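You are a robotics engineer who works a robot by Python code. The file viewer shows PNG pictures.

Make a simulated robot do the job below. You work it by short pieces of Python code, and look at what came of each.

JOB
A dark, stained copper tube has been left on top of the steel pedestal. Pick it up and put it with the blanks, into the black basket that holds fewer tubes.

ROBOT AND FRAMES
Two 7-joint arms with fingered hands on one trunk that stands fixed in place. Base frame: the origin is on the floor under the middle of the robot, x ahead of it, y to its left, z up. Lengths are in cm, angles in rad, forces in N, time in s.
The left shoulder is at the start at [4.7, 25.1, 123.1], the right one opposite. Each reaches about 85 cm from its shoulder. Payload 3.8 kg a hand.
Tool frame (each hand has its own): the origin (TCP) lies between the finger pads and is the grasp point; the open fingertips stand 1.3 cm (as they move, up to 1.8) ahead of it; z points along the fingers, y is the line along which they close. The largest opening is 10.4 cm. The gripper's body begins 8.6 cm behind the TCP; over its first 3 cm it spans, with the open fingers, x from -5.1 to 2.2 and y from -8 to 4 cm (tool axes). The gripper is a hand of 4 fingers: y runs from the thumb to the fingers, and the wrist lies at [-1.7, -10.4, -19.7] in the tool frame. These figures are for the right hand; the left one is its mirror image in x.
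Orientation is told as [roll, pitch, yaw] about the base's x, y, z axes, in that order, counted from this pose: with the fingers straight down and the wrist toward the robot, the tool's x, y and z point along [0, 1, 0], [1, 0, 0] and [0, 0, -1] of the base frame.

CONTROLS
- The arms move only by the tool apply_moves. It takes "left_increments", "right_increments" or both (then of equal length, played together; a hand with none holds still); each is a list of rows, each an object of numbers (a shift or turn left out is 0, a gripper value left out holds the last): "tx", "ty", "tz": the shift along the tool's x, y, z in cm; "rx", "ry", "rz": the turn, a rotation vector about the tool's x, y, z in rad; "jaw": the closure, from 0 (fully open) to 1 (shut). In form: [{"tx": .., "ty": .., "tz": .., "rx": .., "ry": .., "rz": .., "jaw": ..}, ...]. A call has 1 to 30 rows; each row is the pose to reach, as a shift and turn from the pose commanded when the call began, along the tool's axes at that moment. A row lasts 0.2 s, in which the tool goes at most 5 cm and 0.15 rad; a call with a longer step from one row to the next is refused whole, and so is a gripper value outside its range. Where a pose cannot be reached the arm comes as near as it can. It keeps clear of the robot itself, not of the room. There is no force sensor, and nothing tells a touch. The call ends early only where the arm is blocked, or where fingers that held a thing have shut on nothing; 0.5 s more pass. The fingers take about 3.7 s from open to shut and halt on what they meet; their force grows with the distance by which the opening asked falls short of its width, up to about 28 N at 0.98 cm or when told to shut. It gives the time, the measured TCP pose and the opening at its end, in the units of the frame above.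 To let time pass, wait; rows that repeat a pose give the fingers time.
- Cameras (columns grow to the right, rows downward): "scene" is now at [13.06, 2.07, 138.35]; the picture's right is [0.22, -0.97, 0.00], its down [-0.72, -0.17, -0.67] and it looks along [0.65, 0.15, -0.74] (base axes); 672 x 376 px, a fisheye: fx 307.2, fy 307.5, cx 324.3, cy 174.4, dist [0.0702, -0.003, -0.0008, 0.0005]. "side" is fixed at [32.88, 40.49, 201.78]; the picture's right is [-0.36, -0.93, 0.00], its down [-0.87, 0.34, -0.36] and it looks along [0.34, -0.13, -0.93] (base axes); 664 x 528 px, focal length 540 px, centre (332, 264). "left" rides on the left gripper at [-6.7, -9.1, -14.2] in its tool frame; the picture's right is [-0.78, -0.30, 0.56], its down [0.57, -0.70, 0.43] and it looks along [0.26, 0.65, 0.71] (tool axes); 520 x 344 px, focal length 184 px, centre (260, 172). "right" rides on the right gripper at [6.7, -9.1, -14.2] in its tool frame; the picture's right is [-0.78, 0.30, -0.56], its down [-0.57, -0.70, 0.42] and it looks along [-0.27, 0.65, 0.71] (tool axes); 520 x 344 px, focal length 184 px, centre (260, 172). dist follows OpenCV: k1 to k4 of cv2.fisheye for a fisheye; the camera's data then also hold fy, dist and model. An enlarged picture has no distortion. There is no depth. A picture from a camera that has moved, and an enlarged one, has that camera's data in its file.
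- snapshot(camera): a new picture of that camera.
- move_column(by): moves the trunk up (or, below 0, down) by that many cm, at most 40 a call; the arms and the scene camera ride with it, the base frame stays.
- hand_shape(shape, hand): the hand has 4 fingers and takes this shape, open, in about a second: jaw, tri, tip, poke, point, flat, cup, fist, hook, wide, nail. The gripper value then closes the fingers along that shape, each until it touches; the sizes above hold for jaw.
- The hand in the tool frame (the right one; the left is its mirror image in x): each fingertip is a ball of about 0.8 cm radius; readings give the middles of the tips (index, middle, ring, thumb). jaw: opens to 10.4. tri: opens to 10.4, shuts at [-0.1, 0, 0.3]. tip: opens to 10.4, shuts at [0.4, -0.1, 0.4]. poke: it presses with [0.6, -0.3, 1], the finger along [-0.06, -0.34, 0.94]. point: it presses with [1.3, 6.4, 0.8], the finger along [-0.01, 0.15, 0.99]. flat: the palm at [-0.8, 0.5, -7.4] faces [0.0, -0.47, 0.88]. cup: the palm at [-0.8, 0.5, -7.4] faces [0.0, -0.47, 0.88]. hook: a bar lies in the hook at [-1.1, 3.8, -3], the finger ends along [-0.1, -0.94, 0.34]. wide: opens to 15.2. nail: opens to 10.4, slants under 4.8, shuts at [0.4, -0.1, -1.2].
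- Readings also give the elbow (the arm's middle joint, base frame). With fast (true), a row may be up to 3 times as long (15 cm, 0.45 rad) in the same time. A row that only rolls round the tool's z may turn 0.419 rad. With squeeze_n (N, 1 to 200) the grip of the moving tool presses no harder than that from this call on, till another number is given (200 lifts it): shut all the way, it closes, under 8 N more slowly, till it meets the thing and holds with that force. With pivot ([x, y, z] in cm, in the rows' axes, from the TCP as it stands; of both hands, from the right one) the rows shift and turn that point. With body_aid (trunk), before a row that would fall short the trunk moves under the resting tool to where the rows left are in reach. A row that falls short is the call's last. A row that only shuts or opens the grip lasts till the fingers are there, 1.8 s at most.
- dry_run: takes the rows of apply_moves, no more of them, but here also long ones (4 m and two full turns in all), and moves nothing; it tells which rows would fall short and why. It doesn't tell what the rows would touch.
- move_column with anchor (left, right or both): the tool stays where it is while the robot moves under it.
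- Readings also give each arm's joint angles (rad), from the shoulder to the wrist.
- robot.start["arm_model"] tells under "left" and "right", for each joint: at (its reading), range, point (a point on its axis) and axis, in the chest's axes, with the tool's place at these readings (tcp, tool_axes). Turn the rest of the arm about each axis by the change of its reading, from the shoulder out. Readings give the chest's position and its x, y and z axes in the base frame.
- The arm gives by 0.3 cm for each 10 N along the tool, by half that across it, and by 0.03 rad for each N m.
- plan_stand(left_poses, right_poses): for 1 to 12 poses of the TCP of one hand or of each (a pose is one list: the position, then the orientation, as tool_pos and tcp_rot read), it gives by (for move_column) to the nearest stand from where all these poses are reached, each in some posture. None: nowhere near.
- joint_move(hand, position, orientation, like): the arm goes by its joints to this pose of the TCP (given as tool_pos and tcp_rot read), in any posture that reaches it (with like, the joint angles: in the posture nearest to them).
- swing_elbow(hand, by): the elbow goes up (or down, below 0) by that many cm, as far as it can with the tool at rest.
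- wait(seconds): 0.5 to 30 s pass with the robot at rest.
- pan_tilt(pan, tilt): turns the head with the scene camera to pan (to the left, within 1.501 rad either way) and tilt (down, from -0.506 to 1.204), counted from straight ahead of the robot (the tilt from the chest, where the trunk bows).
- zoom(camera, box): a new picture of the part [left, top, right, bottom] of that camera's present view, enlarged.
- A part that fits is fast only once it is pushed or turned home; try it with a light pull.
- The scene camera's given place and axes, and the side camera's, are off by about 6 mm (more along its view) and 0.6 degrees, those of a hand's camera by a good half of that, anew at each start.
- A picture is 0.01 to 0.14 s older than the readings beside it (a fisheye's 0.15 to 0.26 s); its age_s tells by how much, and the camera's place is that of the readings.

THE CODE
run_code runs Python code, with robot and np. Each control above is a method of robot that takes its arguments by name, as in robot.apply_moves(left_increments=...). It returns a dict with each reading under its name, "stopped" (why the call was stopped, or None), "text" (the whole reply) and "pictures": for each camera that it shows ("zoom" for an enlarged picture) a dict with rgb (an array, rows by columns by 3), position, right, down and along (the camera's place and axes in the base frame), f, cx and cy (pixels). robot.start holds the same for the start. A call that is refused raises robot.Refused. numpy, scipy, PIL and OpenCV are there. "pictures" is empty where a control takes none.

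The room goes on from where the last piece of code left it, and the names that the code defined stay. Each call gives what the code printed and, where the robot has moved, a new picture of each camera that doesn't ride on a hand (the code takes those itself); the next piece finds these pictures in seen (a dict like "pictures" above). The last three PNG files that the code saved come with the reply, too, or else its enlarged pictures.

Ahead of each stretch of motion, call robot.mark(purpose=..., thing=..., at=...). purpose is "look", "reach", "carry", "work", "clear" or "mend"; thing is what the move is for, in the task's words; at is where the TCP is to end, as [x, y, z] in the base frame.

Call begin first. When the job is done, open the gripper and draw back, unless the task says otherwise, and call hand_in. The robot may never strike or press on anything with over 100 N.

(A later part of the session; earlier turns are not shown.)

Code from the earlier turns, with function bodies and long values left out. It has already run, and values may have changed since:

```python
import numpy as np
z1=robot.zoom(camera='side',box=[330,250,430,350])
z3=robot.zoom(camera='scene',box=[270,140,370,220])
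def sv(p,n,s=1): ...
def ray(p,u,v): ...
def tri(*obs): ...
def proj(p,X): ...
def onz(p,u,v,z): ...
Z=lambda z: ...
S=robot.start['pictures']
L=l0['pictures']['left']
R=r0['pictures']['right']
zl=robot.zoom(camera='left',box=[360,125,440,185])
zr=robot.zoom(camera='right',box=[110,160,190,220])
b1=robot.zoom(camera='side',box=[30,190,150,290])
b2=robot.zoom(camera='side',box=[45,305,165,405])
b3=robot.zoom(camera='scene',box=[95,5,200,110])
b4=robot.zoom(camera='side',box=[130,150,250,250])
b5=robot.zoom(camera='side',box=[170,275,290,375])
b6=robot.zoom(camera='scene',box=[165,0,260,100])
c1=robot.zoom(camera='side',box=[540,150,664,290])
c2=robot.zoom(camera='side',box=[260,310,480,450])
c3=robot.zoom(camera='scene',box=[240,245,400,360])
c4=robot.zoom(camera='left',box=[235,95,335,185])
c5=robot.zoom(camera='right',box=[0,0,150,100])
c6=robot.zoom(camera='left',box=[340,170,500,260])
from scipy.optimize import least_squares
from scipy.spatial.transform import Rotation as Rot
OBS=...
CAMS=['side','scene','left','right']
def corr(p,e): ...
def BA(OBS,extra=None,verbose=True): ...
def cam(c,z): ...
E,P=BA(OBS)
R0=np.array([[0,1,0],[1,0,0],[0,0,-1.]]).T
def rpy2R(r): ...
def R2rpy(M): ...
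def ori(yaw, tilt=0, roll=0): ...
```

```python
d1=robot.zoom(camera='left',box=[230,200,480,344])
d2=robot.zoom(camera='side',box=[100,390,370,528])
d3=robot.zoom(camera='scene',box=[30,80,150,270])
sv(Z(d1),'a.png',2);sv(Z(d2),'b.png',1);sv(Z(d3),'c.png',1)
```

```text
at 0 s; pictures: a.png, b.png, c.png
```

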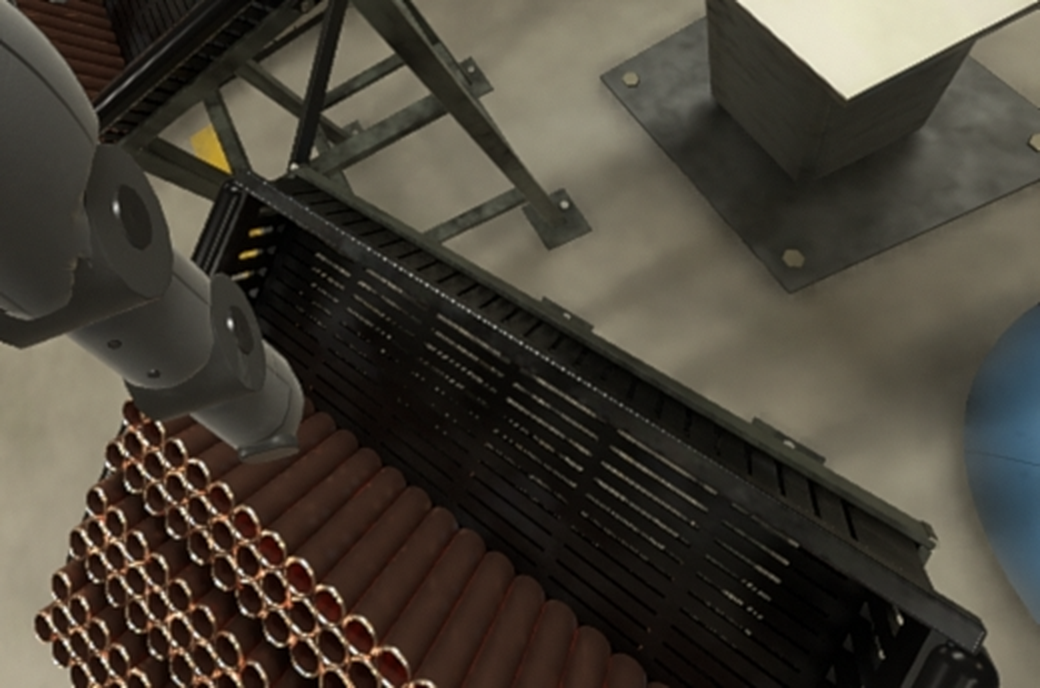

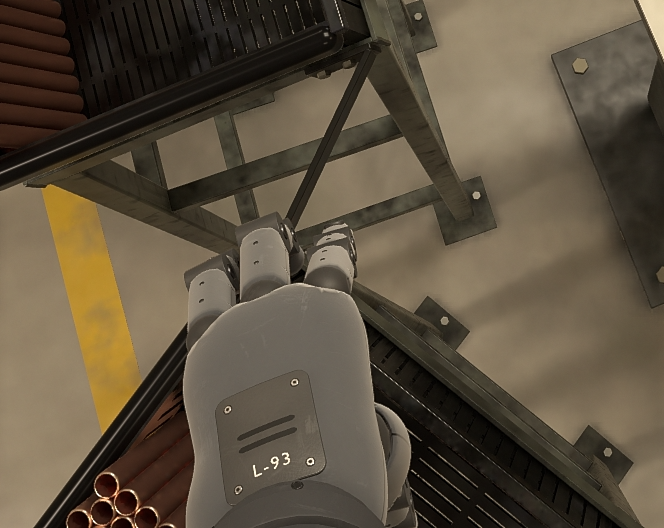

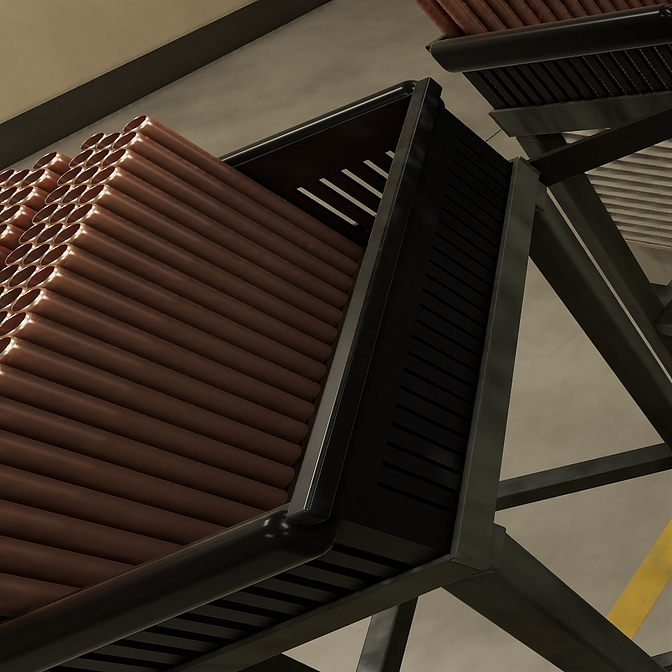

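```python
print('nb far',tri((cam('scene',Z(d3)),430,78),(cam('left',Z(d1)),240/2,172/2)))
print('nb near',tri((cam('scene',Z(d3)),305,514),(cam('left',Z(d1)),984/2,630/2)))
print('nb tube far',tri((cam('scene',Z(d3)),135,123),(cam('side',Z(d2)),107,485)))
import time
t=time.time()
# arm model
AM=robot.start['arm_model']['left']
q0=np.array(AM['at']);PT=np.array(AM['point']);AX=np.array(AM['axis']);AX/=np.linalg.norm(AX,axis=1)[:,None];RG=np.array(AM['range'])
def rod(a,t):
    K=np.array([[0,-a[2],a[1]],[a[2],0,-a[0]],[-a[1],a[0],0]]);return np.eye(3)+np.sin(t)*K+(1-np.cos(t))*K@K
def fk(q,chest):
    cp,cR=chest;Rm=cR.copy();tm=cp.copy();pts=[]
    for i in range(7):
        pts.append(Rm@PT[i]+tm)
        r=rod(AX[i],q[i]-q0[i]);tm=Rm@(PT[i]-r@PT[i])+tm;Rm=Rm@r
    return Rm@np.array(AM['tcp'])+tm,Rm@np.array(AM['tool_axes']).T,np.array(pts)
def chest_of(r): return np.array(r['chest position']),np.array(r['chest axes']).T
ch0=chest_of(robot.start)
print(fk(np.array(robot.start['left_joint angles']),ch0))
p,Rm,pts=fk(q0,ch0)
WR=Rm.T@(pts[5]-p);print('j6 in tool',WR,'j7',Rm.T@(pts[6]-p))
qq=q0.copy();qq[3]=0.035
for e in (0.035,0.2,0.4,0.6):
    qq[3]=e;pts=fk(qq,ch0)[2];print(e,np.linalg.norm(pts[5]-pts[1]))
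# probe: wrist positions in the plane y=25
Rr=ori(0,45)
for z in (60,80,100,120,140):
    out=[]
    for x in range(40,96,3):
        pos=np.array([x,25,z])-Rr@WR
        out.append((x,robot.plan_stand(left_poses=[list(pos)+list(R2rpy(Rr))]).get('by')))
        if out[-1][1] is None: break
    print(z,out,time.time()-t)
```

```text
nb far (array([ 48.47,  56.7 , 111.98]), [0.09, 0.09])
nb near (array([ 20.76,  39.59, 108.92]), [0.07, 0.07])
nb tube far (array([ 38.89,  67.98, 113.  ]), [0.05, 0.05])
(array([ 36.99776827,  48.9688677 , 140.76564265]), array([[ 2.40070597e-05,  1.00000103e+00, -1.11380241e-03],
       [ 1.00000324e+00, -5.92189602e-05, -2.05722589e-04],
       [-1.08630000e-04, -1.11326932e-03, -1.00000389e+00]]), array([[  4.685636  ,  18.219625  , 123.11998   ],
       [  4.68776205,  25.119639  , 123.12029189],
       [  4.16113198,  33.69735308, 127.5577451 ],
       [  5.12221435,  52.90927396, 139.71565856],
       [ 11.70461406,  54.0198007 , 147.1250214 ],
       [ 26.57837649,  50.65865818, 160.4272825 ],
       [ 29.8785111 ,  50.65011212, 156.03870964]]))
j6 in tool [  1.68740843 -10.44139621 -19.65045463] j7 [  1.67941909  -7.1363671  -15.26554243]
0.035 62.08884971344667
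0.2 62.27718851738269
0.4 61.938486095224654
0.6 60.9818828040345
60 [(40, -30.0), (43, -30.0), (46, -30.0), (49, -30.0), (52, -30.0), (55, -30.0), (58, -30.0), (61, -30.0), (64, -30.0), (67, None)] 1.0842640399932861
80 [(40, -10.0), (43, -10.0), (46, -20.0), (49, -20.0), (52, -20.0), (55, -20.0), (58, -30.0), (61, -30.0), (64, -30.0), (67, -30.0), (70, -30.0), (73, -30.0), (76, None)] 2.6562678813934326
100 [(40, 0.0), (43, 0.0), (46, 0.0), (49, 0.0), (52, -10.0), (55, -10.0), (58, -20.0), (61, -20.0), (64, -30.0), (67, -30.0), (70, -30.0), (73, -30.0), (76, None)] 4.083739757537842
120 [(40, 0.0), (43, 0.0), (46, 0.0), (49, 0.0), (52, 0.0), (55, -10.0), (58, -20.0), (61, -20.0), (64, -20.0), (67, -20.0), (70, None)] 5.3047871589660645
140 [(40, 0.0), (43, 0.0), (46, 0.0), (49, 0.0), (52, 0.0), (55, 10.0), (58, 10.0), (61, 0.0), (64, None)] 6.393853664398193
at 0 s; pictures: scene, side
```

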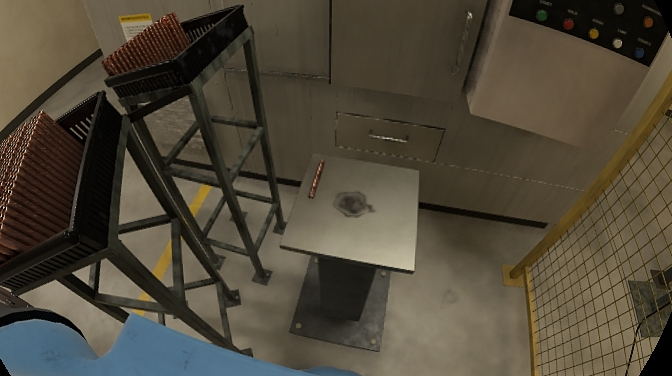

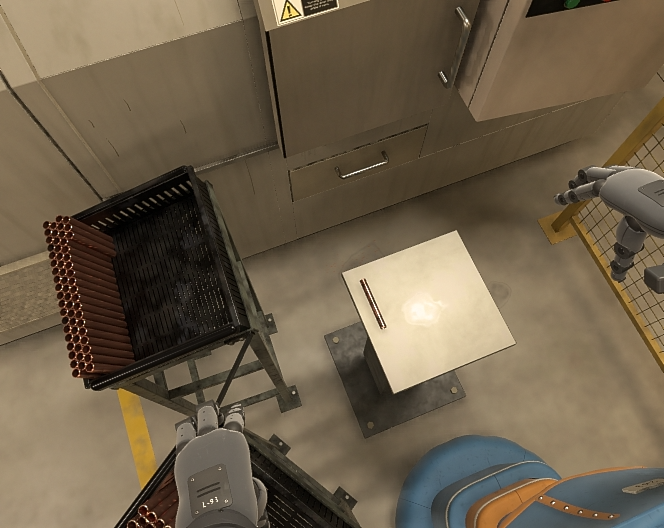

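```python
def ps(w,Rr):
    pos=np.array(w)-Rr@WR
    return robot.plan_stand(left_poses=[list(pos)+list(R2rpy(Rr))]).get('by')
Rr=ori(0,45)
for z in range(50,165,7):
    lo,hi=45,85;b=None
    for i in range(8):
        m=(lo+hi)/2;r=ps([m,25.1,z],Rr)
        if r is None: hi=m
        else: lo=m;b=r
    print(z,round(lo,1),b)
def rows_from(p0,R_0,poses,jaws=None):
    out=[]
    for i,(p,Rm) in enumerate(poses):
        t=R_0.T@(np.array(p)-p0);r=Rot.from_matrix(R_0.T@Rm).as_rotvec()
        d=dict(tx=float(t[0]),ty=float(t[1]),tz=float(t[2]),rx=float(r[0]),ry=float(r[1]),rz=float(r[2]))
        if jaws is not None and jaws[i] is not None: d['jaw']=float(jaws[i])
        out.append(d)
    return out
pS=np.array(robot.start['left_tool_pos']);RS=rpy2R(robot.start['left_tcp_rot'])
for yaw in(-90,90):
    r=robot.dry_run(left_increments=rows_from(pS,RS,[([52,22,115],ori(yaw))]))
    print({k:v for k,v in r.items() if k!='pictures'})
```

```text
50 56.6 -30.0
57 62.8 -30.0
64 67.3 -30.0
71 70.6 -30.0
78 72.8 -30.0
85 74.2 -30.0
92 74.7 -30.0
99 74.2 -30.0
106 73.1 -30.0
113 70.9 -30.0
120 67.8 -30.0
127 65.0 -20.0
134 62.8 0.0
141 61.7 10.0
148 61.2 20.0
155 61.1 30.0
162 60.5 30.0
{'stopped': None, 'text': 'every row is in reach\nleft fingertips at the last pose, as now bent (base frame): [[50.6, 16.0, 114.8], [52.9, 15.9, 114.7], [55.3, 15.8, 115.1], [51.9, 27.9, 115.0]]', 'every row is in reach': '', 'left fingertips at the last pose, as now bent (base frame)': [[50.6, 16.0, 114.8], [52.9, 15.9, 114.7], [55.3, 15.8, 115.1], [51.9, 27.9, 115.0]]}
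{'stopped': None, 'text': 'left hand would fall short: row 1 (row 1: joint 2, 6 at its end (1 is at the shoulder); short by 5.3 cm and 0.209 rad; another posture of the arm reaches the last pose; with body_aid the robot looks for a place from which the rows are in reach)\nleft fingertips at the last pose, as now bent (base frame): [[53.1, 27.8, 114.8], [50.8, 27.9, 114.7], [48.4, 27.9, 115.1], [51.8, 15.9, 115.0]]', 'left hand would fall short': 'row 1 (row 1: joint 2, 6 at its end (1 is at the shoulder); short by 5.3 cm and 0.209 rad; another posture of the arm reaches the last pose; with body_aid the robot looks for a place from which the rows are in reach)', 'left fingertips at the last pose, as now bent (base frame)': [[53.1, 27.8, 114.8], [50.8, 27.9, 114.7], [48.4, 27.9, 115.1], [51.8, 15.9, 115.0]]}
at 0 s; pictures: scene, side
```

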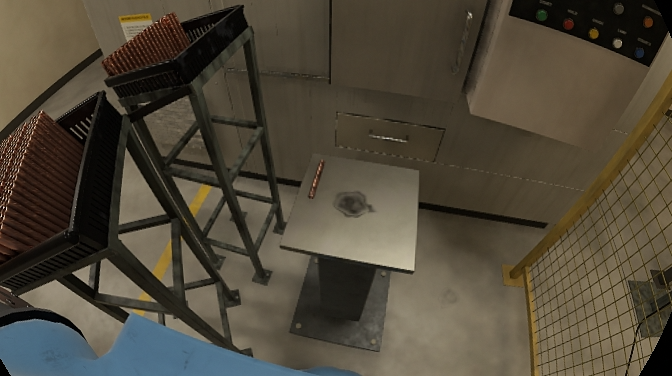

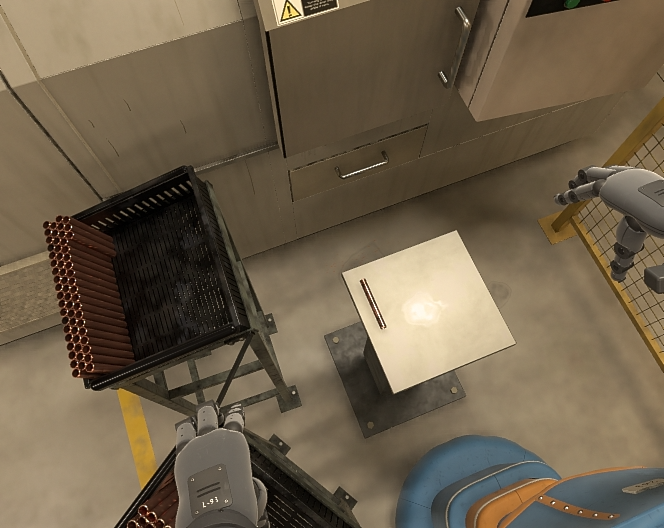

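```python
def chest_at(by):
    xs=np.interp(by,[-30,-20,-10,0,10],[15.8,11.2,7.4,4.7,3.2]);pit=np.interp(by,[-30,-20,-10,0,10],[.39,.26,.15,.0747,.03])
    return np.array([xs-1.67,0.23,123.18+by]),Rot.from_rotvec([0,pit,0]).as_matrix()
def ik(q,p,Rm,chest,n=30):
    q=q.copy()
    for it in range(n):
        p1,R1,pts=fk(q,chest);e=np.r_[(p-p1)/20,Rot.from_matrix(Rm@R1.T).as_rotvec()]
        if np.linalg.norm(e)<1e-4:break
        J=np.zeros((6,7))
        for j in range(7):
            d=q.copy();d[j]+=1e-4;p2,R2,_=fk(d,chest);J[:,j]=np.r_[(p2-p1)/20,Rot.from_matrix(R2@R1.T).as_rotvec()]/1e-4
        q=np.clip(q+J.T@np.linalg.solve(J@J.T+1e-3*np.eye(6),e),RG[:,0],RG[:,1])
    return q,np.linalg.norm(e)
def ease(n,a=0.25):
    t=np.linspace(0,1,2001);v=np.minimum(1,np.minimum(t,1-t)/a);s=np.cumsum(v);s/=s[-1]
    return np.interp(np.arange(1,n+1)/n,t,s)
def slerp(Ra,Rb,s): return Ra@Rot.from_rotvec(s*Rot.from_matrix(Ra.T@Rb).as_rotvec()).as_matrix()
def line(pa,Ra,pb,Rb,n): return [(pa+(np.array(pb)-pa)*s,slerp(Ra,Rb,s)) for s in ease(n)]
def chk(rows):
    a=np.array([[0]*6]+[[r[k] for k in('tx','ty','tz','rx','ry','rz')] for r in rows]);d=np.diff(a,axis=0)
    return np.linalg.norm(d[:,:3],axis=1).max().round(2),np.linalg.norm(d[:,3:],axis=1).max().round(3)
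path1=line(pS,RS,[63,16.4,103],ori(-90),17)
q=q0.copy()
for p,Rm in path1:
    q,e=ik(q,p,Rm,ch0);print(p.round(1),q.round(2),fk(q,ch0)[2][3].round(1),round(e,4))
rows1=rows_from(pS,RS,path1,list(0.58*ease(17)))
print(chk(rows1),robot.dry_run(left_increments=rows1)['text'])
```

```text
[ 37.6  48.8 140.3] [ 0.18  2.05  0.62  1.46  1.98 -1.64  0.16] [  5.4  53.  139.6] 0.0
[ 38.3  47.9 139.2] [ 0.16  2.03  0.63  1.5   1.99 -1.61  0.15] [  5.7  53.2 139.1] 0.0
[ 39.5  46.4 137.5] [ 0.12  2.01  0.63  1.54  2.01 -1.56  0.13] [  6.3  53.5 138.5] 0.0
[ 41.2  44.3 135. ] [ 0.06  1.99  0.64  1.6   2.04 -1.48  0.08] [  7.3  53.8 137.9] 0.0001
[ 43.2  41.7 132.1] [-0.03  1.99  0.66  1.65  2.08 -1.38  0.01] [  8.6  53.9 137.5] 0.0
[ 45.2  39.2 129.2] [-0.15  2.    0.67  1.68  2.12 -1.27 -0.08] [ 10.2  53.6 137.5] 0.0
[ 47.2  36.6 126.2] [-0.27  2.04  0.7   1.69  2.18 -1.17 -0.2 ] [ 12.3  53.  137.6] 0.0
[ 49.2  34.  123.3] [-0.41  2.09  0.73  1.67  2.24 -1.08 -0.33] [ 14.8  52.2 137.7] 0.0
[ 51.2  31.5 120.3] [-0.55  2.15  0.78  1.63  2.31 -1.02 -0.47] [ 17.7  51.  137.6] 0.0
[ 53.2  28.9 117.4] [-0.7   2.22  0.84  1.57  2.38 -0.98 -0.62] [ 20.9  49.5 137. ] 0.0
[ 55.2  26.3 114.4] [-0.84  2.3   0.9   1.48  2.44 -0.97 -0.78] [ 24.2  47.6 135.8] 0.0
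[ 57.2  23.8 111.5] [-0.98  2.4   0.96  1.36  2.5  -0.99 -0.93] [ 27.6  45.2 134.1] 0.0
[ 59.2  21.2 108.5] [-1.11  2.51  1.02  1.21  2.54 -1.04 -1.09] [ 30.7  42.2 132. ] 0.0
[ 60.9  19.1 106.1] [-1.15  2.57  1.    1.05  2.65 -1.09 -1.25] [ 31.9  40.6 131.3] 0.1908
[ 62.1  17.6 104.4] [-1.15  2.57  0.97  0.95  2.72 -1.13 -1.37] [ 31.9  40.6 131.2] 0.4554
[ 62.8  16.7 103.3] [-1.15  2.57  0.95  0.89  2.76 -1.15 -1.43] [ 31.9  40.6 131.1] 0.6079
[ 63.   16.4 103. ] [-1.15  2.57  0.94  0.87  2.77 -1.16 -1.45] [ 31.9  40.7 131.1] 0.6574
(np.float64(4.4), np.float64(0.123)) left hand would fall short: row 14, 15, 16, 17 (row 14: joint 1, 2 at its end (1 is at the shoulder); short by 1.6 cm and 0.035 rad; another posture of the arm reaches the last pose; with body_aid the robot looks for a place from which the rows are in reach)
left fingertips at the last pose, as now bent (base frame): [[61.6, 10.4, 102.8], [63.9, 10.2, 102.7], [66.3, 10.2, 103.1], [62.9, 22.3, 103.0]]
at 0 s; pictures: scene, side
```

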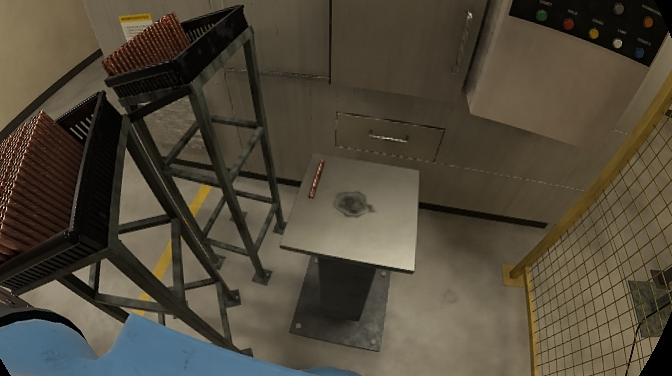

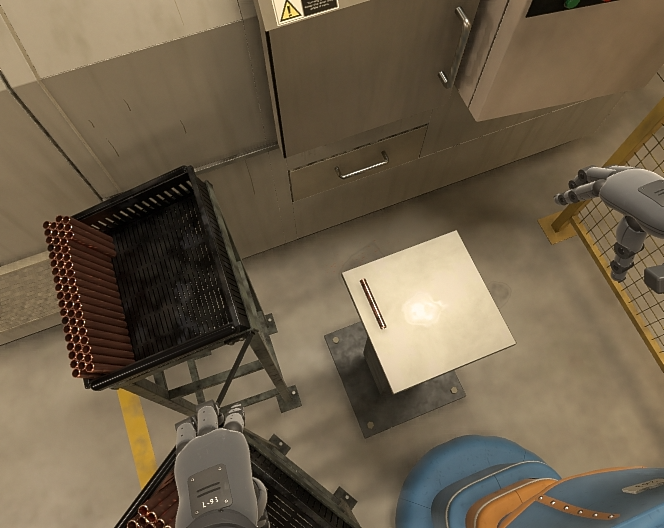

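```python
def swivel(pts):
    s,e,w=pts[1],pts[3],pts[5];d=(w-s)/np.linalg.norm(w-s);up=np.array([0,0,1.])-d*d[2];up/=np.linalg.norm(up);out=np.cross(up,d)
    return np.degrees(np.arctan2((e-s)@out,(e-s)@up))
def ik_sw(p,Rm,chest,sw,seed):
    def f(q):
        p1,R1,pts=fk(q,chest);return np.r_[(p-p1)/20,Rot.from_matrix(Rm@R1.T).as_rotvec(),0.3*np.radians((swivel(pts)-sw+180)%360-180)]
    s=least_squares(f,np.clip(seed,RG[:,0]+1e-3,RG[:,1]-1e-3),bounds=(RG[:,0],RG[:,1]));return s.x,np.linalg.norm(s.fun)
BA_=np.array([32.48,-1.08,1.09]);BA_/=np.linalg.norm(BA_)
BN=np.array([-0.23,3.36,12.9]);BN-=BA_*(BN@BA_);BN/=np.linalg.norm(BN);BB=np.cross(BN,BA_)
print(BA_,BB,BN)
RB=np.stack([BA_,BB,BN],1)
def ori_b(yaw,lean=0): return RB@ori(yaw)@Rot.from_rotvec([-np.radians(lean),0,0]).as_matrix()
for name,p,Rm,by in [('pre',[63,16.4,103],ori(-90),0),('pick',[65,16.4,77],ori(-90),-14),('place',[70.5,60.5,101],ori_b(40,15),-5)]:
    print(name)
    for sw in (0,20,40,60,90,120,150,180):
        for seed in ([1.6,.3,-1.5,.9,2.0,-1.2,-1],[1.6,.3,-1.5,.9,-1.1,1.2,2]):
            q,e=ik_sw(np.array(p),Rm,chest_at(by),sw,np.array(seed))
            pts=fk(q,chest_at(by))[2]
            print(sw,q.round(2),round(e,3),pts[3].round(1),pts[5].round(1))
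```

```text
[ 0.99888594 -0.03321419  0.03352173] [ 0.04058603  0.96709172 -0.25117003] [-0.02407618  0.25225072  0.96736235]
pre
0 [ 1.91  0.28 -2.35  0.8   2.86 -1.15 -1.46] 0.259 [ 35.6  32.1 129.6] [ 64.1  25.3 123.4]
0 [ 1.9   0.2  -2.57  0.66  0.04  1.25  1.53] 0.183 [ 36.2  30.  128.8] [ 65.3  26.7 122.7]
20 [ 1.89  0.29 -2.32  0.77  2.86 -1.18 -1.47] 0.159 [ 35.7  32.3 129. ] [ 64.3  25.9 123.1]
20 [ 1.92  0.22 -2.57  0.7   0.04  1.22  1.53] 0.079 [ 36.   30.5 129.4] [ 64.9  26.8 122.7]
40 [ 1.87  0.3  -2.29  0.75  2.86 -1.2  -1.49] 0.059 [ 35.8  32.5 128.4] [ 64.6  26.5 122.8]
40 [ 1.91  0.25 -2.48  0.73 -0.06  1.2   1.56] 0.0 [ 35.9  31.4 129.3] [ 64.7  26.8 122.7]
60 [ 1.82  0.33 -2.12  0.73  2.71 -1.23 -1.44] 0.0 [ 35.8  33.2 127.1] [ 64.7  26.8 122.6]
60 [ 1.82  0.33 -2.13  0.73 -0.43  1.23  1.7 ] 0.0 [ 35.8  33.2 127.1] [ 64.7  26.8 122.7]
90 [ 1.63  0.38 -1.57  0.73  2.18 -1.36 -1.29] 0.0 [ 35.7  34.3 122.9] [ 64.7  26.8 122.6]
90 [ 1.63  0.38 -1.57  0.73 -0.96  1.35  1.85] 0.0 [ 35.7  34.3 122.9] [ 64.7  26.8 122.7]
120 [ 1.45  0.33 -1.01  0.73  1.69 -1.54 -1.22] 0.0 [ 35.7  33.2 118.7] [ 64.7  26.8 122.6]
120 [ 1.45  0.33 -1.01  0.73 -1.45  1.53  1.92] 0.0 [ 35.7  33.2 118.7] [ 64.7  26.8 122.7]
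150 [ 1.32  0.2  -0.49  0.73  1.2  -1.73 -1.24] 0.0 [ 35.8  30.2 115.7] [ 64.7  26.8 122.6]
150 [ 1.32  0.2  -0.49  0.73 -1.94  1.73  1.9 ] 0.0 [ 35.8  30.2 115.7] [ 64.7  26.8 122.7]
180 [ 1.28  0.03  0.01  0.73  0.68 -1.88 -1.36] 0.0 [ 35.9  26.  114.6] [ 64.7  26.8 122.6]
180 [ 1.28  0.03  0.01  0.73 -2.46  1.88  1.78] 0.0 [ 35.9  26.  114.6] [ 64.7  26.8 122.7]
pick
0 [ 1.87  0.31 -2.38  0.9   2.86 -0.94 -1.56] 0.254 [ 40.3  33.1 110.3] [66.1 25.3 97.4]
0 [ 1.86  0.24 -2.57  0.78  0.05  1.03  1.4 ] 0.184 [ 40.7  31.2 109.7] [67.2 26.8 96.6]
20 [ 1.85  0.32 -2.35  0.87  2.86 -0.96 -1.58] 0.155 [ 40.2  33.3 109.6] [66.4 25.9 97.1]
20 [ 1.88  0.25 -2.57  0.81  0.05  1.01  1.4 ] 0.08 [ 40.6  31.5 110.1] [66.9 26.8 96.6]
40 [ 1.82  0.33 -2.31  0.85  2.86 -0.99 -1.59] 0.055 [ 40.2  33.6 108.9] [66.6 26.5 96.8]
40 [ 1.87  0.28 -2.49  0.83 -0.05  0.99  1.44] 0.0 [ 40.4  32.4 109.9] [66.7 26.8 96.7]
60 [ 1.76  0.37 -2.13  0.83  2.68 -1.03 -1.53] 0.0 [ 39.8  34.6 107.3] [66.7 26.8 96.6]
60 [ 1.76  0.37 -2.13  0.83 -0.46  1.03  1.61] 0.0 [ 39.8  34.5 107.3] [66.7 26.8 96.7]
90 [ 1.55  0.43 -1.56  0.83  2.12 -1.17 -1.35] 0.0 [ 38.8  35.8 102.5] [66.7 26.8 96.6]
90 [ 1.55  0.43 -1.56  0.83 -1.02  1.17  1.79] 0.0 [ 38.8  35.8 102.5] [66.7 26.8 96.7]
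120 [ 1.34  0.37 -1.    0.83  1.63 -1.38 -1.28] 0.0 [37.8 34.5 97.7] [66.7 26.8 96.6]
120 [ 1.34  0.37 -1.    0.83 -1.52  1.38  1.86] 0.0 [37.8 34.5 97.7] [66.7 26.8 96.7]
150 [ 1.2   0.22 -0.47  0.83  1.15 -1.6  -1.32] 0.0 [37.1 30.9 94.2] [66.7 26.8 96.6]
150 [ 1.2   0.22 -0.47  0.83 -1.99  1.59  1.82] 0.0 [37.1 30.9 94.2] [66.7 26.8 96.7]
180 [ 1.15  0.02  0.02  0.83  0.66 -1.77 -1.46] 0.0 [37.  26.  92.9] [66.7 26.8 96.6]
180 [ 1.15  0.02  0.02  0.83 -2.48  1.77  1.68] 0.0 [37.  26.  92.9] [66.7 26.8 96.7]
place
0 [ 1.79  0.61 -2.57  0.19  2.56 -0.77  0.23] 0.081 [ 33.5  42.3 118.7] [ 58.8  58.1 119.2]
0 [ 1.77  0.68 -2.57  0.21 -0.25  0.71  3.  ] 0.283 [ 32.2  44.2 117.9] [ 56.6  61.5 117.2]
20 [ 1.79  0.61 -2.57  0.19  2.56 -0.77  0.23] 0.081 [ 33.5  42.3 118.7] [ 58.8  58.1 119.2]
20 [ 1.77  0.68 -2.57  0.21 -0.26  0.72  3.  ] 0.225 [ 32.2  44.2 117.9] [ 56.6  61.5 117.4]
40 [ 2.02  0.77 -2.57  0.69  2.11 -0.55  0.61] 0.026 [ 29.8  46.3 123.8] [ 57.3  56.9 118.5]
40 [ 1.77  0.68 -2.57  0.19 -0.26  0.73  3.  ] 0.205 [ 32.3  44.1 117.9] [ 56.6  61.5 117.6]
60 [ 1.95  0.84 -2.26  0.72  1.79 -0.63  0.7 ] 0.0 [ 28.9  47.7 122.4] [ 57.1  56.8 118.4]
60 [ 1.76  0.68 -2.57  0.19 -0.26  0.73  3.  ] 0.205 [ 32.3  44.  117.8] [ 56.6  61.5 117.6]
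90 [ 1.69  0.9  -1.57  0.72  1.3  -0.82  0.69] 0.0 [ 28.3  48.6 118.3] [ 57.1  56.8 118.4]
90 [ 1.76  0.68 -2.57  0.19 -0.26  0.73  3.  ] 0.205 [ 32.3  44.  117.8] [ 56.6  61.5 117.6]
120 [ 1.43  0.84 -0.88  0.72  0.88 -0.99  0.58] 0.0 [ 28.9  47.7 114.2] [ 57.1  56.8 118.4]
120 [ 1.76  0.68 -2.57  0.19 -0.26  0.73  3.  ] 0.205 [ 32.3  44.  117.8] [ 56.6  61.5 117.6]
150 [ 1.29  0.7  -0.29  0.72  0.48 -1.11  0.41] 0.0 [ 30.5  45.2 111.2] [ 57.1  56.8 118.4]
150 [ 1.58  0.7  -0.7   0.19 -2.01  0.87  3.  ] 0.25 [ 32.1  44.4 117.7] [ 56.1  62.1 117.3]
180 [ 1.28  0.52  0.21  0.72  0.08 -1.16  0.21] 0.0 [ 32.7  41.7 110.1] [ 57.1  56.8 118.4]
180 [ 1.57  0.7  -0.67  0.19 -2.02  0.86  2.98] 0.259 [ 32.   44.4 117.6] [ 56.   62.3 117.2]
at 0 s; pictures: none, as the robot has not moved
```

```python
for tgt,sw in (([63,16.4,104],60),([63,16.4,104],75)):
    qg,e=ik_sw(np.array(tgt),ori(-90),ch0,sw,np.array([1.6,.3,-1.5,.9,2.0,-1.2,-1]))
    print(qg.round(3),e)
    for s in np.linspace(0,1,16):
        p,Rm,pts=fk(q0+(qg-q0)*s,ch0)
        print(round(s,2),'tcp',p.round(1),'rpy',R2rpy(Rm).round(2),'elb',pts[3].round(0),'wr',pts[5].round(0),'cam',(p+Rm@[-6.7,-9.1,-14.2]).round(0))
```

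```text
[ 1.834  0.331 -2.127  0.731  2.715 -1.246 -1.435] 2.4318809697674903e-13
0.0 tcp [ 37.   49.  140.8] rpy [ 0. -0. -0.] elb [  5.  53. 140.] wr [ 27.  51. 160.] cam [ 28.  42. 155.]
0.07 tcp [ 36.8  53.  136.6] rpy [-0.13  0.01 -0.03] elb [  4.  55. 136.] wr [ 27.  58. 156.] cam [ 28.  49. 152.]
0.13 tcp [ 37.2  55.6 131.6] rpy [-0.26  0.   -0.08] elb [  4.  56. 132.] wr [ 27.  63. 150.] cam [ 28.  54. 147.]
0.2 tcp [ 38.4  56.7 126.4] rpy [-0.38 -0.02 -0.15] elb [  5.  57. 129.] wr [ 29.  67. 144.] cam [ 29.  57. 142.]
0.27 tcp [ 40.3  56.2 121.2] rpy [-0.49 -0.06 -0.23] elb [  7.  57. 125.] wr [ 32.  69. 137.] cam [ 31.  59. 136.]
0.33 tcp [ 42.7  54.2 116.4] rpy [-0.58 -0.1  -0.32] elb [  9.  57. 122.] wr [ 35.  70. 131.] cam [ 33.  60. 131.]
0.4 tcp [ 45.4  50.9 112.2] rpy [-0.64 -0.16 -0.41] elb [ 12.  56. 119.] wr [ 39.  68. 125.] cam [ 36.  58. 126.]
0.47 tcp [ 48.1  46.6 108.7] rpy [-0.68 -0.21 -0.52] elb [ 15.  55. 117.] wr [ 43.  65. 120.] cam [ 39.  56. 122.]
0.53 tcp [ 50.7  41.7 106. ] rpy [-0.69 -0.26 -0.63] elb [ 19.  53. 116.] wr [ 48.  61. 117.] cam [ 43.  52. 118.]
0.6 tcp [ 53.   36.4 104.1] rpy [-0.66 -0.29 -0.76] elb [ 22.  51. 116.] wr [ 52.  56. 115.] cam [ 46.  48. 116.]
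0.67 tcp [ 54.9  31.3 102.7] rpy [-0.6  -0.31 -0.9 ] elb [ 26.  49. 116.] wr [ 56.  51. 114.] cam [ 48.  43. 115.]
0.73 tcp [ 56.4  26.6 101.9] rpy [-0.52 -0.31 -1.04] elb [ 29.  46. 118.] wr [ 59.  45. 114.] cam [ 51.  39. 114.]
0.8 tcp [ 57.8  22.6 101.4] rpy [-0.41 -0.28 -1.19] elb [ 31.  43. 119.] wr [ 61.  40. 115.] cam [ 52.  35. 114.]
0.87 tcp [ 59.2  19.6 101.5] rpy [-0.28 -0.22 -1.33] elb [ 34.  40. 122.] wr [ 63.  35. 117.] cam [ 54.  31. 115.]
0.93 tcp [ 60.9  17.5 102.3] rpy [-0.14 -0.13 -1.46] elb [ 35.  37. 125.] wr [ 64.  31. 120.] cam [ 55.  28. 116.]
1.0 tcp [ 63.   16.4 104. ] rpy [ 0.    0.   -1.57] elb [ 36.  33. 128.] wr [ 65.  27. 124.] cam [ 56.  26. 118.]
[ 1.747  0.367 -1.851  0.731  2.447 -1.298 -1.349] 1.856204633148796e-11
0.0 tcp [ 37.   49.  140.8] rpy [ 0. -0. -0.] elb [  5.  53. 140.] wr [ 27.  51. 160.] cam [ 28.  42. 155.]
0.07 tcp [ 36.8  53.2 137. ] rpy [-0.12  0.   -0.02] elb [  4.  55. 136.] wr [ 26.  57. 156.] cam [ 28.  48. 152.]
0.13 tcp [ 37.2  56.  132.4] rpy [-0.23 -0.01 -0.06] elb [  4.  56. 133.] wr [ 27.  63. 151.] cam [ 28.  53. 148.]
0.2 tcp [ 38.3  57.5 127.4] rpy [-0.34 -0.02 -0.12] elb [  5.  57. 129.] wr [ 28.  67. 145.] cam [ 29.  57. 143.]
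0.27 tcp [ 40.   57.4 122.3] rpy [-0.43 -0.05 -0.19] elb [  7.  57. 125.] wr [ 31.  69. 139.] cam [ 30.  59. 137.]
0.33 tcp [ 42.3  56.  117.5] rpy [-0.51 -0.09 -0.27] elb [  9.  57. 122.] wr [ 34.  70. 133.] cam [ 33.  60. 132.]
0.4 tcp [ 45.   53.2 113.2] rpy [-0.57 -0.13 -0.37] elb [ 12.  57. 120.] wr [ 38.  69. 127.] cam [ 35.  59. 127.]
0.47 tcp [ 47.8  49.4 109.6] rpy [-0.6  -0.17 -0.47] elb [ 15.  55. 118.] wr [ 42.  66. 123.] cam [ 39.  57. 123.]
0.53 tcp [ 50.6  44.9 106.8] rpy [-0.61 -0.22 -0.59] elb [ 18.  54. 116.] wr [ 46.  63. 119.] cam [ 42.  54. 120.]
0.6 tcp [ 53.1  39.8 104.7] rpy [-0.59 -0.25 -0.72] elb [ 21.  52. 116.] wr [ 51.  58. 117.] cam [ 45.  50. 117.]
0.67 tcp [ 55.2  34.7 103.2] rpy [-0.54 -0.27 -0.86] elb [ 25.  49. 116.] wr [ 55.  53. 116.] cam [ 48.  45. 116.]
0.73 tcp [ 57.   29.7 102.3] rpy [-0.46 -0.27 -1.01] elb [ 28.  47. 117.] wr [ 58.  48. 116.] cam [ 50.  41. 115.]
0.8 tcp [ 58.5  25.2 102. ] rpy [-0.36 -0.25 -1.16] elb [ 31.  44. 118.] wr [ 60.  42. 117.] cam [ 52.  36. 115.]
0.87 tcp [ 59.9  21.5 102.1] rpy [-0.25 -0.2  -1.31] elb [ 33.  41. 120.] wr [ 63.  37. 118.] cam [ 54.  32. 115.]
0.93 tcp [ 61.3  18.5 102.7] rpy [-0.13 -0.11 -1.45] elb [ 35.  37. 123.] wr [ 64.  32. 121.] cam [ 55.  29. 116.]
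1.0 tcp [ 63.   16.4 104. ] rpy [ 0.    0.   -1.57] elb [ 36.  34. 126.] wr [ 65.  27. 124.] cam [ 56.  26. 118.]
at 0 s; pictures: none, as the robot has not moved
```

```python
for tgt,sw in (([61,19,123],55),([60,22,125],55)):
    qg,e=ik_sw(np.array(tgt),ori(-90),ch0,sw,np.array([1.6,.3,-1.5,.9,2.0,-1.2,-1]))
    print(qg.round(3),e)
    for s in np.linspace(0,1,16):
        p,Rm,pts=fk(q0+(qg-q0)*s,ch0)
        print(round(s,2),'tcp',p.round(1),'rpy',R2rpy(Rm).round(2),'elb',pts[3].round(0),'wr',pts[5].round(0),'cam',(p+Rm@[-6.7,-9.1,-14.2]).round(0))
    q=qg.copy()
    for p,Rm in line(np.array(tgt)-[0,0,14],ori(-90),[65,16.4,77],ori(-90),10):
        q,e=ik(q,p,Rm,chest_at(-14));pts=fk(q,chest_at(-14))[2];print(p.round(1),q.round(2),pts[3].round(1),round(swivel(pts)),round(e,4))
```

```text
[ 2.123  0.278 -2.221  0.537  2.862 -1.604 -1.349] 0.0030229422638351727
0.0 tcp [ 37.   49.  140.8] rpy [ 0. -0. -0.] elb [  5.  53. 140.] wr [ 27.  51. 160.] cam [ 28.  42. 155.]
0.07 tcp [ 36.1  53.2 136.8] rpy [-0.15  0.01 -0.03] elb [  4.  55. 136.] wr [ 26.  58. 156.] cam [ 27.  49. 152.]
0.13 tcp [ 36.   55.8 132.2] rpy [-0.31  0.01 -0.08] elb [  4.  56. 132.] wr [ 26.  64. 151.] cam [ 27.  54. 148.]
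0.2 tcp [ 36.9  56.8 127.3] rpy [-0.45 -0.01 -0.16] elb [  5.  57. 128.] wr [ 28.  68. 144.] cam [ 28.  58. 143.]
0.27 tcp [ 38.6  56.1 122.7] rpy [-0.57 -0.06 -0.25] elb [  7.  57. 125.] wr [ 31.  71. 138.] cam [ 29.  61. 138.]
0.33 tcp [ 41.   54.  118.6] rpy [-0.67 -0.11 -0.35] elb [ 10.  57. 122.] wr [ 34.  71. 132.] cam [ 32.  61. 133.]
0.4 tcp [ 43.8  50.7 115.4] rpy [-0.74 -0.18 -0.46] elb [ 13.  56. 120.] wr [ 39.  69. 127.] cam [ 36.  60. 129.]
0.47 tcp [ 46.7  46.6 113.2] rpy [-0.78 -0.24 -0.58] elb [ 17.  55. 118.] wr [ 44.  66. 123.] cam [ 39.  58. 125.]
0.53 tcp [ 49.5  41.9 111.9] rpy [-0.78 -0.3  -0.71] elb [ 21.  53. 118.] wr [ 49.  62. 121.] cam [ 43.  54. 123.]
0.6 tcp [ 51.9  37.  111.4] rpy [-0.75 -0.34 -0.84] elb [ 24.  51. 119.] wr [ 53.  57. 121.] cam [ 46.  50. 123.]
0.67 tcp [ 53.9  32.4 111.6] rpy [-0.68 -0.36 -0.99] elb [ 27.  48. 120.] wr [ 57.  52. 121.] cam [ 49.  46. 123.]
0.73 tcp [ 55.6  28.2 112.5] rpy [-0.58 -0.35 -1.13] elb [ 30.  45. 123.] wr [ 60.  47. 124.] cam [ 52.  42. 124.]
0.8 tcp [ 57.   24.8 113.9] rpy [-0.45 -0.31 -1.27] elb [ 32.  42. 125.] wr [ 62.  42. 127.] cam [ 53.  38. 126.]
0.87 tcp [ 58.4  22.1 116. ] rpy [-0.31 -0.23 -1.39] elb [ 34.  38. 129.] wr [ 63.  38. 131.] cam [ 54.  34. 129.]
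0.93 tcp [ 59.8  20.2 118.9] rpy [-0.16 -0.13 -1.49] elb [ 34.  35. 132.] wr [ 64.  33. 137.] cam [ 55.  31. 133.]
1.0 tcp [ 61.  19. 123.] rpy [ 0.    0.   -1.57] elb [ 34.  32. 136.] wr [ 63.  29. 143.] cam [ 54.  28. 137.]
[ 61.1  18.9 108.1] [ 2.39  0.47 -2.24  1.    2.83 -1.39 -1.26] [ 34.1  37.5 125. ] 58 0.0
[ 61.4  18.7 105.6] [ 2.36  0.48 -2.25  1.04  2.82 -1.33 -1.28] [ 34.5  37.8 124.1] 57 0.0
[ 61.9  18.4 101.5] [ 2.3   0.49 -2.26  1.08  2.81 -1.25 -1.31] [ 35.2  38.1 122.6] 57 0.0001
[62.5 18.  97.3] [ 2.23  0.49 -2.27  1.1   2.8  -1.18 -1.35] [ 36.1  38.1 120.7] 56 0.0001
[63.  17.7 93. ] [ 2.16  0.48 -2.27  1.1   2.79 -1.11 -1.39] [ 37.   37.9 118.7] 55 0.0001
[63.5 17.4 88.7] [ 2.07  0.46 -2.27  1.07  2.79 -1.06 -1.43] [ 38.   37.3 116.3] 55 0.0
[64.1 17.  84.5] [ 1.98  0.43 -2.26  1.01  2.79 -1.03 -1.48] [ 38.9  36.4 113.7] 54 0.0
[64.6 16.7 80.4] [ 1.88  0.39 -2.25  0.93  2.79 -1.01 -1.53] [ 39.6  35.3 110.8] 54 0.0
[64.9 16.5 77.8] [ 1.82  0.36 -2.24  0.86  2.8  -1.01 -1.57] [ 39.9  34.4 108.9] 54 0.0001
[65.  16.4 77. ] [ 1.8   0.35 -2.24  0.83  2.8  -1.01 -1.58] [ 40.   34.  108.2] 54 0.0
[ 2.162  0.324 -2.235  0.533  2.862 -1.664 -1.366] 0.007860464234315691
0.0 tcp [ 37.   49.  140.8] rpy [ 0. -0. -0.] elb [  5.  53. 140.] wr [ 27.  51. 160.] cam [ 28.  42. 155.]
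0.07 tcp [ 36.   53.2 136.9] rpy [-0.15  0.02 -0.03] elb [  4.  55. 136.] wr [ 26.  58. 156.] cam [ 27.  49. 152.]
0.13 tcp [ 35.8  55.9 132.4] rpy [-0.3   0.01 -0.08] elb [  4.  56. 132.] wr [ 26.  64. 151.] cam [ 27.  54. 148.]
0.2 tcp [ 36.5  56.9 127.6] rpy [-0.44 -0.01 -0.16] elb [  5.  57. 128.] wr [ 28.  68. 145.] cam [ 27.  58. 143.]
0.27 tcp [ 38.1  56.4 123.1] rpy [-0.56 -0.05 -0.25] elb [  7.  57. 125.] wr [ 30.  71. 138.] cam [ 29.  61. 138.]
0.33 tcp [ 40.3  54.4 119.1] rpy [-0.66 -0.11 -0.36] elb [ 10.  57. 122.] wr [ 34.  71. 132.] cam [ 32.  61. 133.]
0.4 tcp [ 43.   51.3 116.1] rpy [-0.73 -0.17 -0.47] elb [ 13.  56. 120.] wr [ 38.  70. 128.] cam [ 35.  61. 129.]
0.47 tcp [ 45.9  47.4 113.9] rpy [-0.76 -0.24 -0.59] elb [ 16.  55. 119.] wr [ 43.  67. 124.] cam [ 38.  58. 126.]
0.53 tcp [ 48.6  43.  112.7] rpy [-0.76 -0.29 -0.72] elb [ 20.  53. 119.] wr [ 48.  63. 122.] cam [ 42.  55. 124.]
0.6 tcp [ 51.   38.5 112.3] rpy [-0.73 -0.33 -0.86] elb [ 24.  51. 119.] wr [ 52.  59. 122.] cam [ 45.  52. 124.]
0.67 tcp [ 53.   34.1 112.6] rpy [-0.66 -0.35 -1.  ] elb [ 27.  49. 121.] wr [ 56.  54. 123.] cam [ 48.  48. 124.]
0.73 tcp [ 54.8  30.3 113.6] rpy [-0.56 -0.34 -1.14] elb [ 30.  46. 123.] wr [ 59.  49. 125.] cam [ 51.  44. 125.]
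0.8 tcp [ 56.3  27.1 115.2] rpy [-0.44 -0.3  -1.28] elb [ 32.  43. 126.] wr [ 61.  44. 128.] cam [ 52.  40. 127.]
0.87 tcp [ 57.7  24.7 117.5] rpy [-0.3  -0.23 -1.4 ] elb [ 33.  40. 130.] wr [ 63.  40. 133.] cam [ 53.  37. 131.]
0.93 tcp [ 58.9  23.  120.7] rpy [-0.16 -0.13 -1.5 ] elb [ 33.  36. 133.] wr [ 63.  36. 138.] cam [ 54.  34. 134.]
1.0 tcp [ 60.  22. 125.] rpy [ 0.    0.   -1.57] elb [ 33.  33. 137.] wr [ 62.  32. 145.] cam [ 53.  31. 139.]
[ 60.1  21.8 110.1] [ 2.43  0.51 -2.26  1.    2.83 -1.45 -1.28] [ 32.9  38.9 125.7] 59 0.0
[ 60.5  21.4 107.4] [ 2.4   0.52 -2.26  1.05  2.82 -1.39 -1.29] [ 33.3  39.3 124.8] 58 0.0
[ 61.2  20.7 103.1] [ 2.34  0.53 -2.27  1.1   2.81 -1.29 -1.32] [ 34.1  39.5 123.3] 57 0.0
[61.8 19.9 98.5] [ 2.27  0.53 -2.28  1.12  2.8  -1.21 -1.35] [ 35.2  39.4 121.4] 56 0.0
[62.5 19.2 94. ] [ 2.19  0.51 -2.28  1.12  2.79 -1.13 -1.39] [ 36.3  38.9 119.3] 55 0.0
[63.2 18.5 89.5] [ 2.1   0.48 -2.28  1.09  2.79 -1.07 -1.44] [ 37.5  38.1 116.9] 55 0.0
[63.8 17.7 84.9] [ 2.    0.45 -2.27  1.03  2.79 -1.03 -1.48] [ 38.6  37.  114.1] 54 0.0
[64.5 17.  80.6] [ 1.89  0.4  -2.26  0.94  2.8  -1.01 -1.53] [ 39.5  35.6 111.1] 54 0.0
[64.9 16.5 77.9] [ 1.82  0.36 -2.25  0.86  2.81 -1.01 -1.57] [ 39.9  34.4 109. ] 54 0.0001
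[65.  16.4 77. ] [ 1.8   0.35 -2.24  0.83  2.81 -1.01 -1.58] [ 40.   34.  108.2] 54 0.0
at 0 s; pictures: none, as the robot has not moved
```

```python
from scipy.optimize import minimize
NO=np.array([20.76,39.59,108.92]);NA=np.array([27.71,17.11,3.06]);NA/=np.linalg.norm(NA)
NN=np.array([-0.214,0.175,0.96]);NN-=NA*(NN@NA);NN/=np.linalg.norm(NN);RN=np.stack([NA,np.cross(NN,NA),NN],1)
FO=P['rNR'].copy()
for k in('t1','t3','t4','ft1','ft2','rFR'): print(k,(RB.T@(P[k]-FO)).round(2))
BOX=[('nb',NO,RN,[-1,-1.5,-12],[34,30,0.5]),('nt',NO,RN,[1,12.8,-8],[31.7,29,5.1]),
     ('f_right',FO,RB,[0,-0.3,-12],[32.5,1.3,0.1]),('f_frame',FO,RB,[0,-1.3,-12],[32.5,1.3,-7]),('f_near',FO,RB,[-1.2,0,-12],[1.5,29,0.4]),('f_far',FO,RB,[31,0,-12],[33.7,29,.4]),
     ('f_stack',FO,RB,[1,24.5,-12],[31,30,5.1]),('f_floor',FO,RB,[0,0,-12],[32.5,30,-8.3]),
     ('ped',np.zeros(3),np.eye(3),[44,-11.6,0],[75.8,20.3,75.56]),('leg1',np.zeros(3),np.eye(3),[60,42,0],[65,46,104]),('leg2',NO*[1,1,0],Rot.from_rotvec([0,0,.553]).as_matrix(),[-1,-4,0],[34,1,101])]
def sdf(X,skip=()):
    X=np.atleast_2d(X);D=[];N=[]
    for n,o,Rm,lo,hi in BOX:
        if n in skip: continue
        l=(X-o)@Rm;d=np.maximum(np.array(lo)-l,l-np.array(hi));D.append(np.linalg.norm(np.maximum(d,0),axis=1)+np.minimum(d.max(1),0));N.append(n)
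    D=np.array(D);return D.min(0),[N[i] for i in D.argmin(0)]
HAND=np.array([[-1.2,6,0,1.2],[3.5,6,0,1.2],[0,-6,0,1.2],[0,-5.5,-5,1.8],[0,-5.5,-9,2.7],[-.5,2,-8.5,2.5],[3,2,-8.5,2.5],[1.5,-3,-11,4],[1.7,-7.1,-15.3,4.3],[1.7,-10.4,-19.7,5],[-6.7,-9.8,-15,3.2]])
def spheres(q,ch,H=None):
    H=HAND if H is None else H
    p,Rm,pts=fk(q,ch);C=[p+H[:,:3]@Rm.T];r=[H[:,3]]
    for a,b,ra,rb in((1,3,6.5,6),(3,5,6,5)):
        s=np.linspace(0,1,7)[:,None];C.append(pts[a]+(pts[b]-pts[a])*s);r.append(ra+(rb-ra)*s[:,0])
    return np.vstack(C),np.concatenate(r),p,Rm,pts
PRE=np.array([63,16.4,103.])
def evalq(qg,show=False):
    ps_=[];Rs=[];cl=[]
    for s in np.linspace(0,1,13):
        C,r,p,Rm,pts=spheres(q0+(qg-q0)*s,ch0);d,n=sdf(C);d=d-r;cl.append(d.min());ps_.append(p);Rs.append(Rm)
        if show: print(round(s,2),p.round(1),R2rpy(Rm).round(2),'elb',pts[3].round(0),'wr',pts[5].round(0),'clear',d.min().round(1),d.argmin(),n[d.argmin()],round(swivel(pts)))
    ps_=np.array(ps_);dip=ps_[-1,2]-ps_[:,2].min()
    ln=np.linalg.norm(np.diff(np.vstack([ps_,PRE]),axis=0),axis=1).sum()
    Rs.append(ori(-90));rl=sum(np.arccos(np.clip((np.trace(a.T@b)-1)/2,-1,1)) for a,b in zip(Rs,Rs[1:]))
    c=ln+15*rl+5*(np.maximum(0,6-np.array(cl))**2).sum()+5*max(0,dip-2)**2+0.02*max(0,swivel(pts)-62)**2+0.02*max(0,50-swivel(pts))**2+200*max(0,qg[1]-1.0)**2
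    if show: print(ln,rl,dip,c)
    return c
s=minimize(evalq,[2.3,.8,-2,1.4,2.5,-1.4,-.6],bounds=list(zip(RG[:,0]+.2,RG[:,1]-.2)),method='L-BFGS-B',options=dict(maxiter=60))
qg=s.x;print(qg.round(3));evalq(qg,True)
```

```text
t1 [ 1.76 28.12  4.88]
t3 [ 1.75 25.41  4.91]
t4 [29.73 24.03  4.97]
ft1 [26.53 23.41 -8.35]
ft2 [29.64 23.36 -8.33]
rFR [32.52 -0.   -0.  ]
[ 2.222  1.006 -2.321  1.739  2.662 -0.478 -1.042]
0.0 [ 37.   49.  140.8] [ 0. -0. -0.] elb [  5.  53. 140.] wr [ 27.  51. 160.] clear 17.6 12 nb 105
0.08 [ 37.2  51.7 137.1] [-0.08 -0.04 -0.05] elb [  4.  54. 137.] wr [ 26.  56. 156.] clear 17.4 12 nb 106
0.17 [ 38.2  53.  132.9] [-0.17 -0.09 -0.12] elb [  3.  56. 133.] wr [ 27.  59. 151.] clear 16.9 15 nt 107
0.25 [ 40.   52.7 128.8] [-0.25 -0.15 -0.19] elb [  3.  57. 130.] wr [ 28.  62. 146.] clear 14.9 15 nt 106
0.33 [ 42.4  50.8 124.9] [-0.32 -0.22 -0.28] elb [  4.  57. 127.] wr [ 31.  62. 140.] clear 11.2 2 nb 106
0.42 [ 45.1  47.6 121.7] [-0.36 -0.3  -0.37] elb [  6.  57. 125.] wr [ 34.  61. 136.] clear 6.9 2 nb 104
0.5 [ 47.8  43.2 119.1] [-0.39 -0.37 -0.47] elb [  9.  57. 123.] wr [ 37.  58. 132.] clear 6.0 2 nb 103
0.58 [ 50.1  38.2 117.2] [-0.38 -0.43 -0.57] elb [ 12.  57. 123.] wr [ 41.  55. 129.] clear 6.7 16 nt 100
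0.67 [ 51.9  33.1 115.6] [-0.35 -0.47 -0.68] elb [ 14.  56. 123.] wr [ 44.  50. 127.] clear 6.4 16 nt 96
0.75 [ 53.1  28.5 114.1] [-0.28 -0.48 -0.79] elb [ 17.  55. 124.] wr [ 46.  46. 126.] clear 7.0 17 nt 91
0.83 [ 53.8  24.9 112.6] [-0.2  -0.47 -0.89] elb [ 19.  54. 126.] wr [ 47.  42. 125.] clear 8.5 22 nb 85
0.92 [ 54.4  22.9 110.9] [-0.09 -0.42 -0.97] elb [ 21.  53. 129.] wr [ 47.  39. 124.] clear 9.7 22 nb 77
1.0 [ 55.   23.1 109.4] [ 0.03 -0.35 -1.03] elb [ 22.  51. 132.] wr [ 47.  38. 124.] clear 11.2 22 nb 68
66.56164330353754 2.0815189604603237 0.0 98.53855304972211
at 0 s; pictures: none, as the robot has not moved
```

```python
def ev2(qg):
    p,Rm,pts=fk(qg,ch0)
    return evalq(qg)+3*max(0,118.5-p[2])**2
s=minimize(ev2,qg,bounds=list(zip(RG[:,0]+.25,RG[:,1]-.25)),method='L-BFGS-B',options=dict(maxiter=60))
qg2=s.x;print(qg2.round(3));evalq(qg2,True)
p,Rm,pts=fk(qg2,ch0);q=qg2.copy()
for p_,R_ in line(p,Rm,PRE,ori(-90),8):
    q,e=ik(q,p_,R_,ch0);C,r,_,_,pts=spheres(q,ch0);print(p_.round(1),q.round(2),pts[3].round(1),round(swivel(pts)),round(e,4),(sdf(C)[0]-r).min().round(1))
```

```text
[ 2.489  0.981 -2.316  1.645  2.612 -1.108 -1.082]
0.0 [ 37.   49.  140.8] [ 0. -0. -0.] elb [  5.  53. 140.] wr [ 27.  51. 160.] clear 17.6 12 nb 105
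0.08 [ 35.9  52.1 137.3] [-0.08 -0.01 -0.05] elb [  3.  54. 137.] wr [ 25.  56. 157.] clear 17.4 12 nb 108
0.17 [ 35.9  53.5 133.3] [-0.17 -0.03 -0.13] elb [  2.  56. 133.] wr [ 25.  60. 152.] clear 16.9 15 nt 110
0.25 [ 36.8  53.3 129.2] [-0.24 -0.08 -0.23] elb [  3.  57. 130.] wr [ 27.  62. 147.] clear 14.8 15 nt 111
0.33 [ 38.6  51.5 125.7] [-0.31 -0.13 -0.35] elb [  4.  57. 127.] wr [ 29.  63. 142.] clear 11.8 1 nb 111
0.42 [ 40.8  48.3 123. ] [-0.34 -0.19 -0.5 ] elb [  6.  57. 125.] wr [ 33.  62. 139.] clear 9.6 2 nb 110
0.5 [ 43.   44.2 121.1] [-0.34 -0.25 -0.65] elb [  9.  57. 124.] wr [ 36.  60. 136.] clear 6.9 2 nb 109
0.58 [ 44.9  39.5 120. ] [-0.31 -0.3  -0.81] elb [ 12.  57. 124.] wr [ 40.  56. 134.] clear 7.4 16 nt 106
0.67 [ 46.2  34.9 119.4] [-0.26 -0.31 -0.98] elb [ 15.  56. 125.] wr [ 43.  52. 134.] clear 7.8 16 nt 102
0.75 [ 47.   30.9 119. ] [-0.19 -0.3  -1.13] elb [ 17.  55. 127.] wr [ 45.  47. 134.] clear 9.4 16 nt 97
0.83 [ 47.4  28.  118.7] [-0.12 -0.25 -1.26] elb [ 19.  54. 129.] wr [ 47.  43. 135.] clear 11.9 16 nt 90
0.92 [ 47.6  26.6 118.4] [-0.04 -0.18 -1.35] elb [ 20.  52. 133.] wr [ 47.  41. 136.] clear 13.9 14 nb 81
1.0 [ 47.8  26.9 118.4] [ 0.03 -0.09 -1.4 ] elb [ 19.  51. 137.] wr [ 47.  39. 137.] clear 15.1 13 nb 72
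70.29100891163093 1.8924796638522143 0.0 100.82650113750627
[ 48.5  26.5 117.8] [ 2.46  0.96 -2.31  1.63  2.62 -1.1  -1.1 ] [ 20.   50.2 136.6] 71 0.0 15.0
[ 50.4  25.2 115.8] [ 2.38  0.89 -2.29  1.57  2.64 -1.07 -1.15] [ 22.4  48.7 136.4] 68 0.0 14.7
[ 52.9  23.4 113.3] [ 2.27  0.79 -2.27  1.47  2.67 -1.05 -1.21] [ 25.4  46.5 135.8] 65 0.0 14.2
[ 55.4  21.7 110.7] [ 2.16  0.7  -2.24  1.35  2.69 -1.05 -1.27] [ 28.4  44.  134.6] 62 0.0 13.6
[ 58.   19.9 108.1] [ 2.06  0.59 -2.22  1.2   2.71 -1.08 -1.32] [ 31.1  41.1 132.8] 60 0.0 12.8
[ 60.5  18.2 105.6] [ 1.95  0.47 -2.19  1.    2.73 -1.13 -1.39] [ 33.6  37.6 130.5] 59 0.0 12.1
[ 62.4  16.8 103.6] [ 1.86  0.37 -2.17  0.81  2.75 -1.2  -1.44] [ 35.3  34.3 128.2] 58 0.0 11.7
[ 63.   16.4 103. ] [ 1.83  0.32 -2.17  0.73  2.75 -1.23 -1.46] [ 35.8  33.  127.3] 58 0.0001 11.6
at 0 s; pictures: none, as the robot has not moved
```

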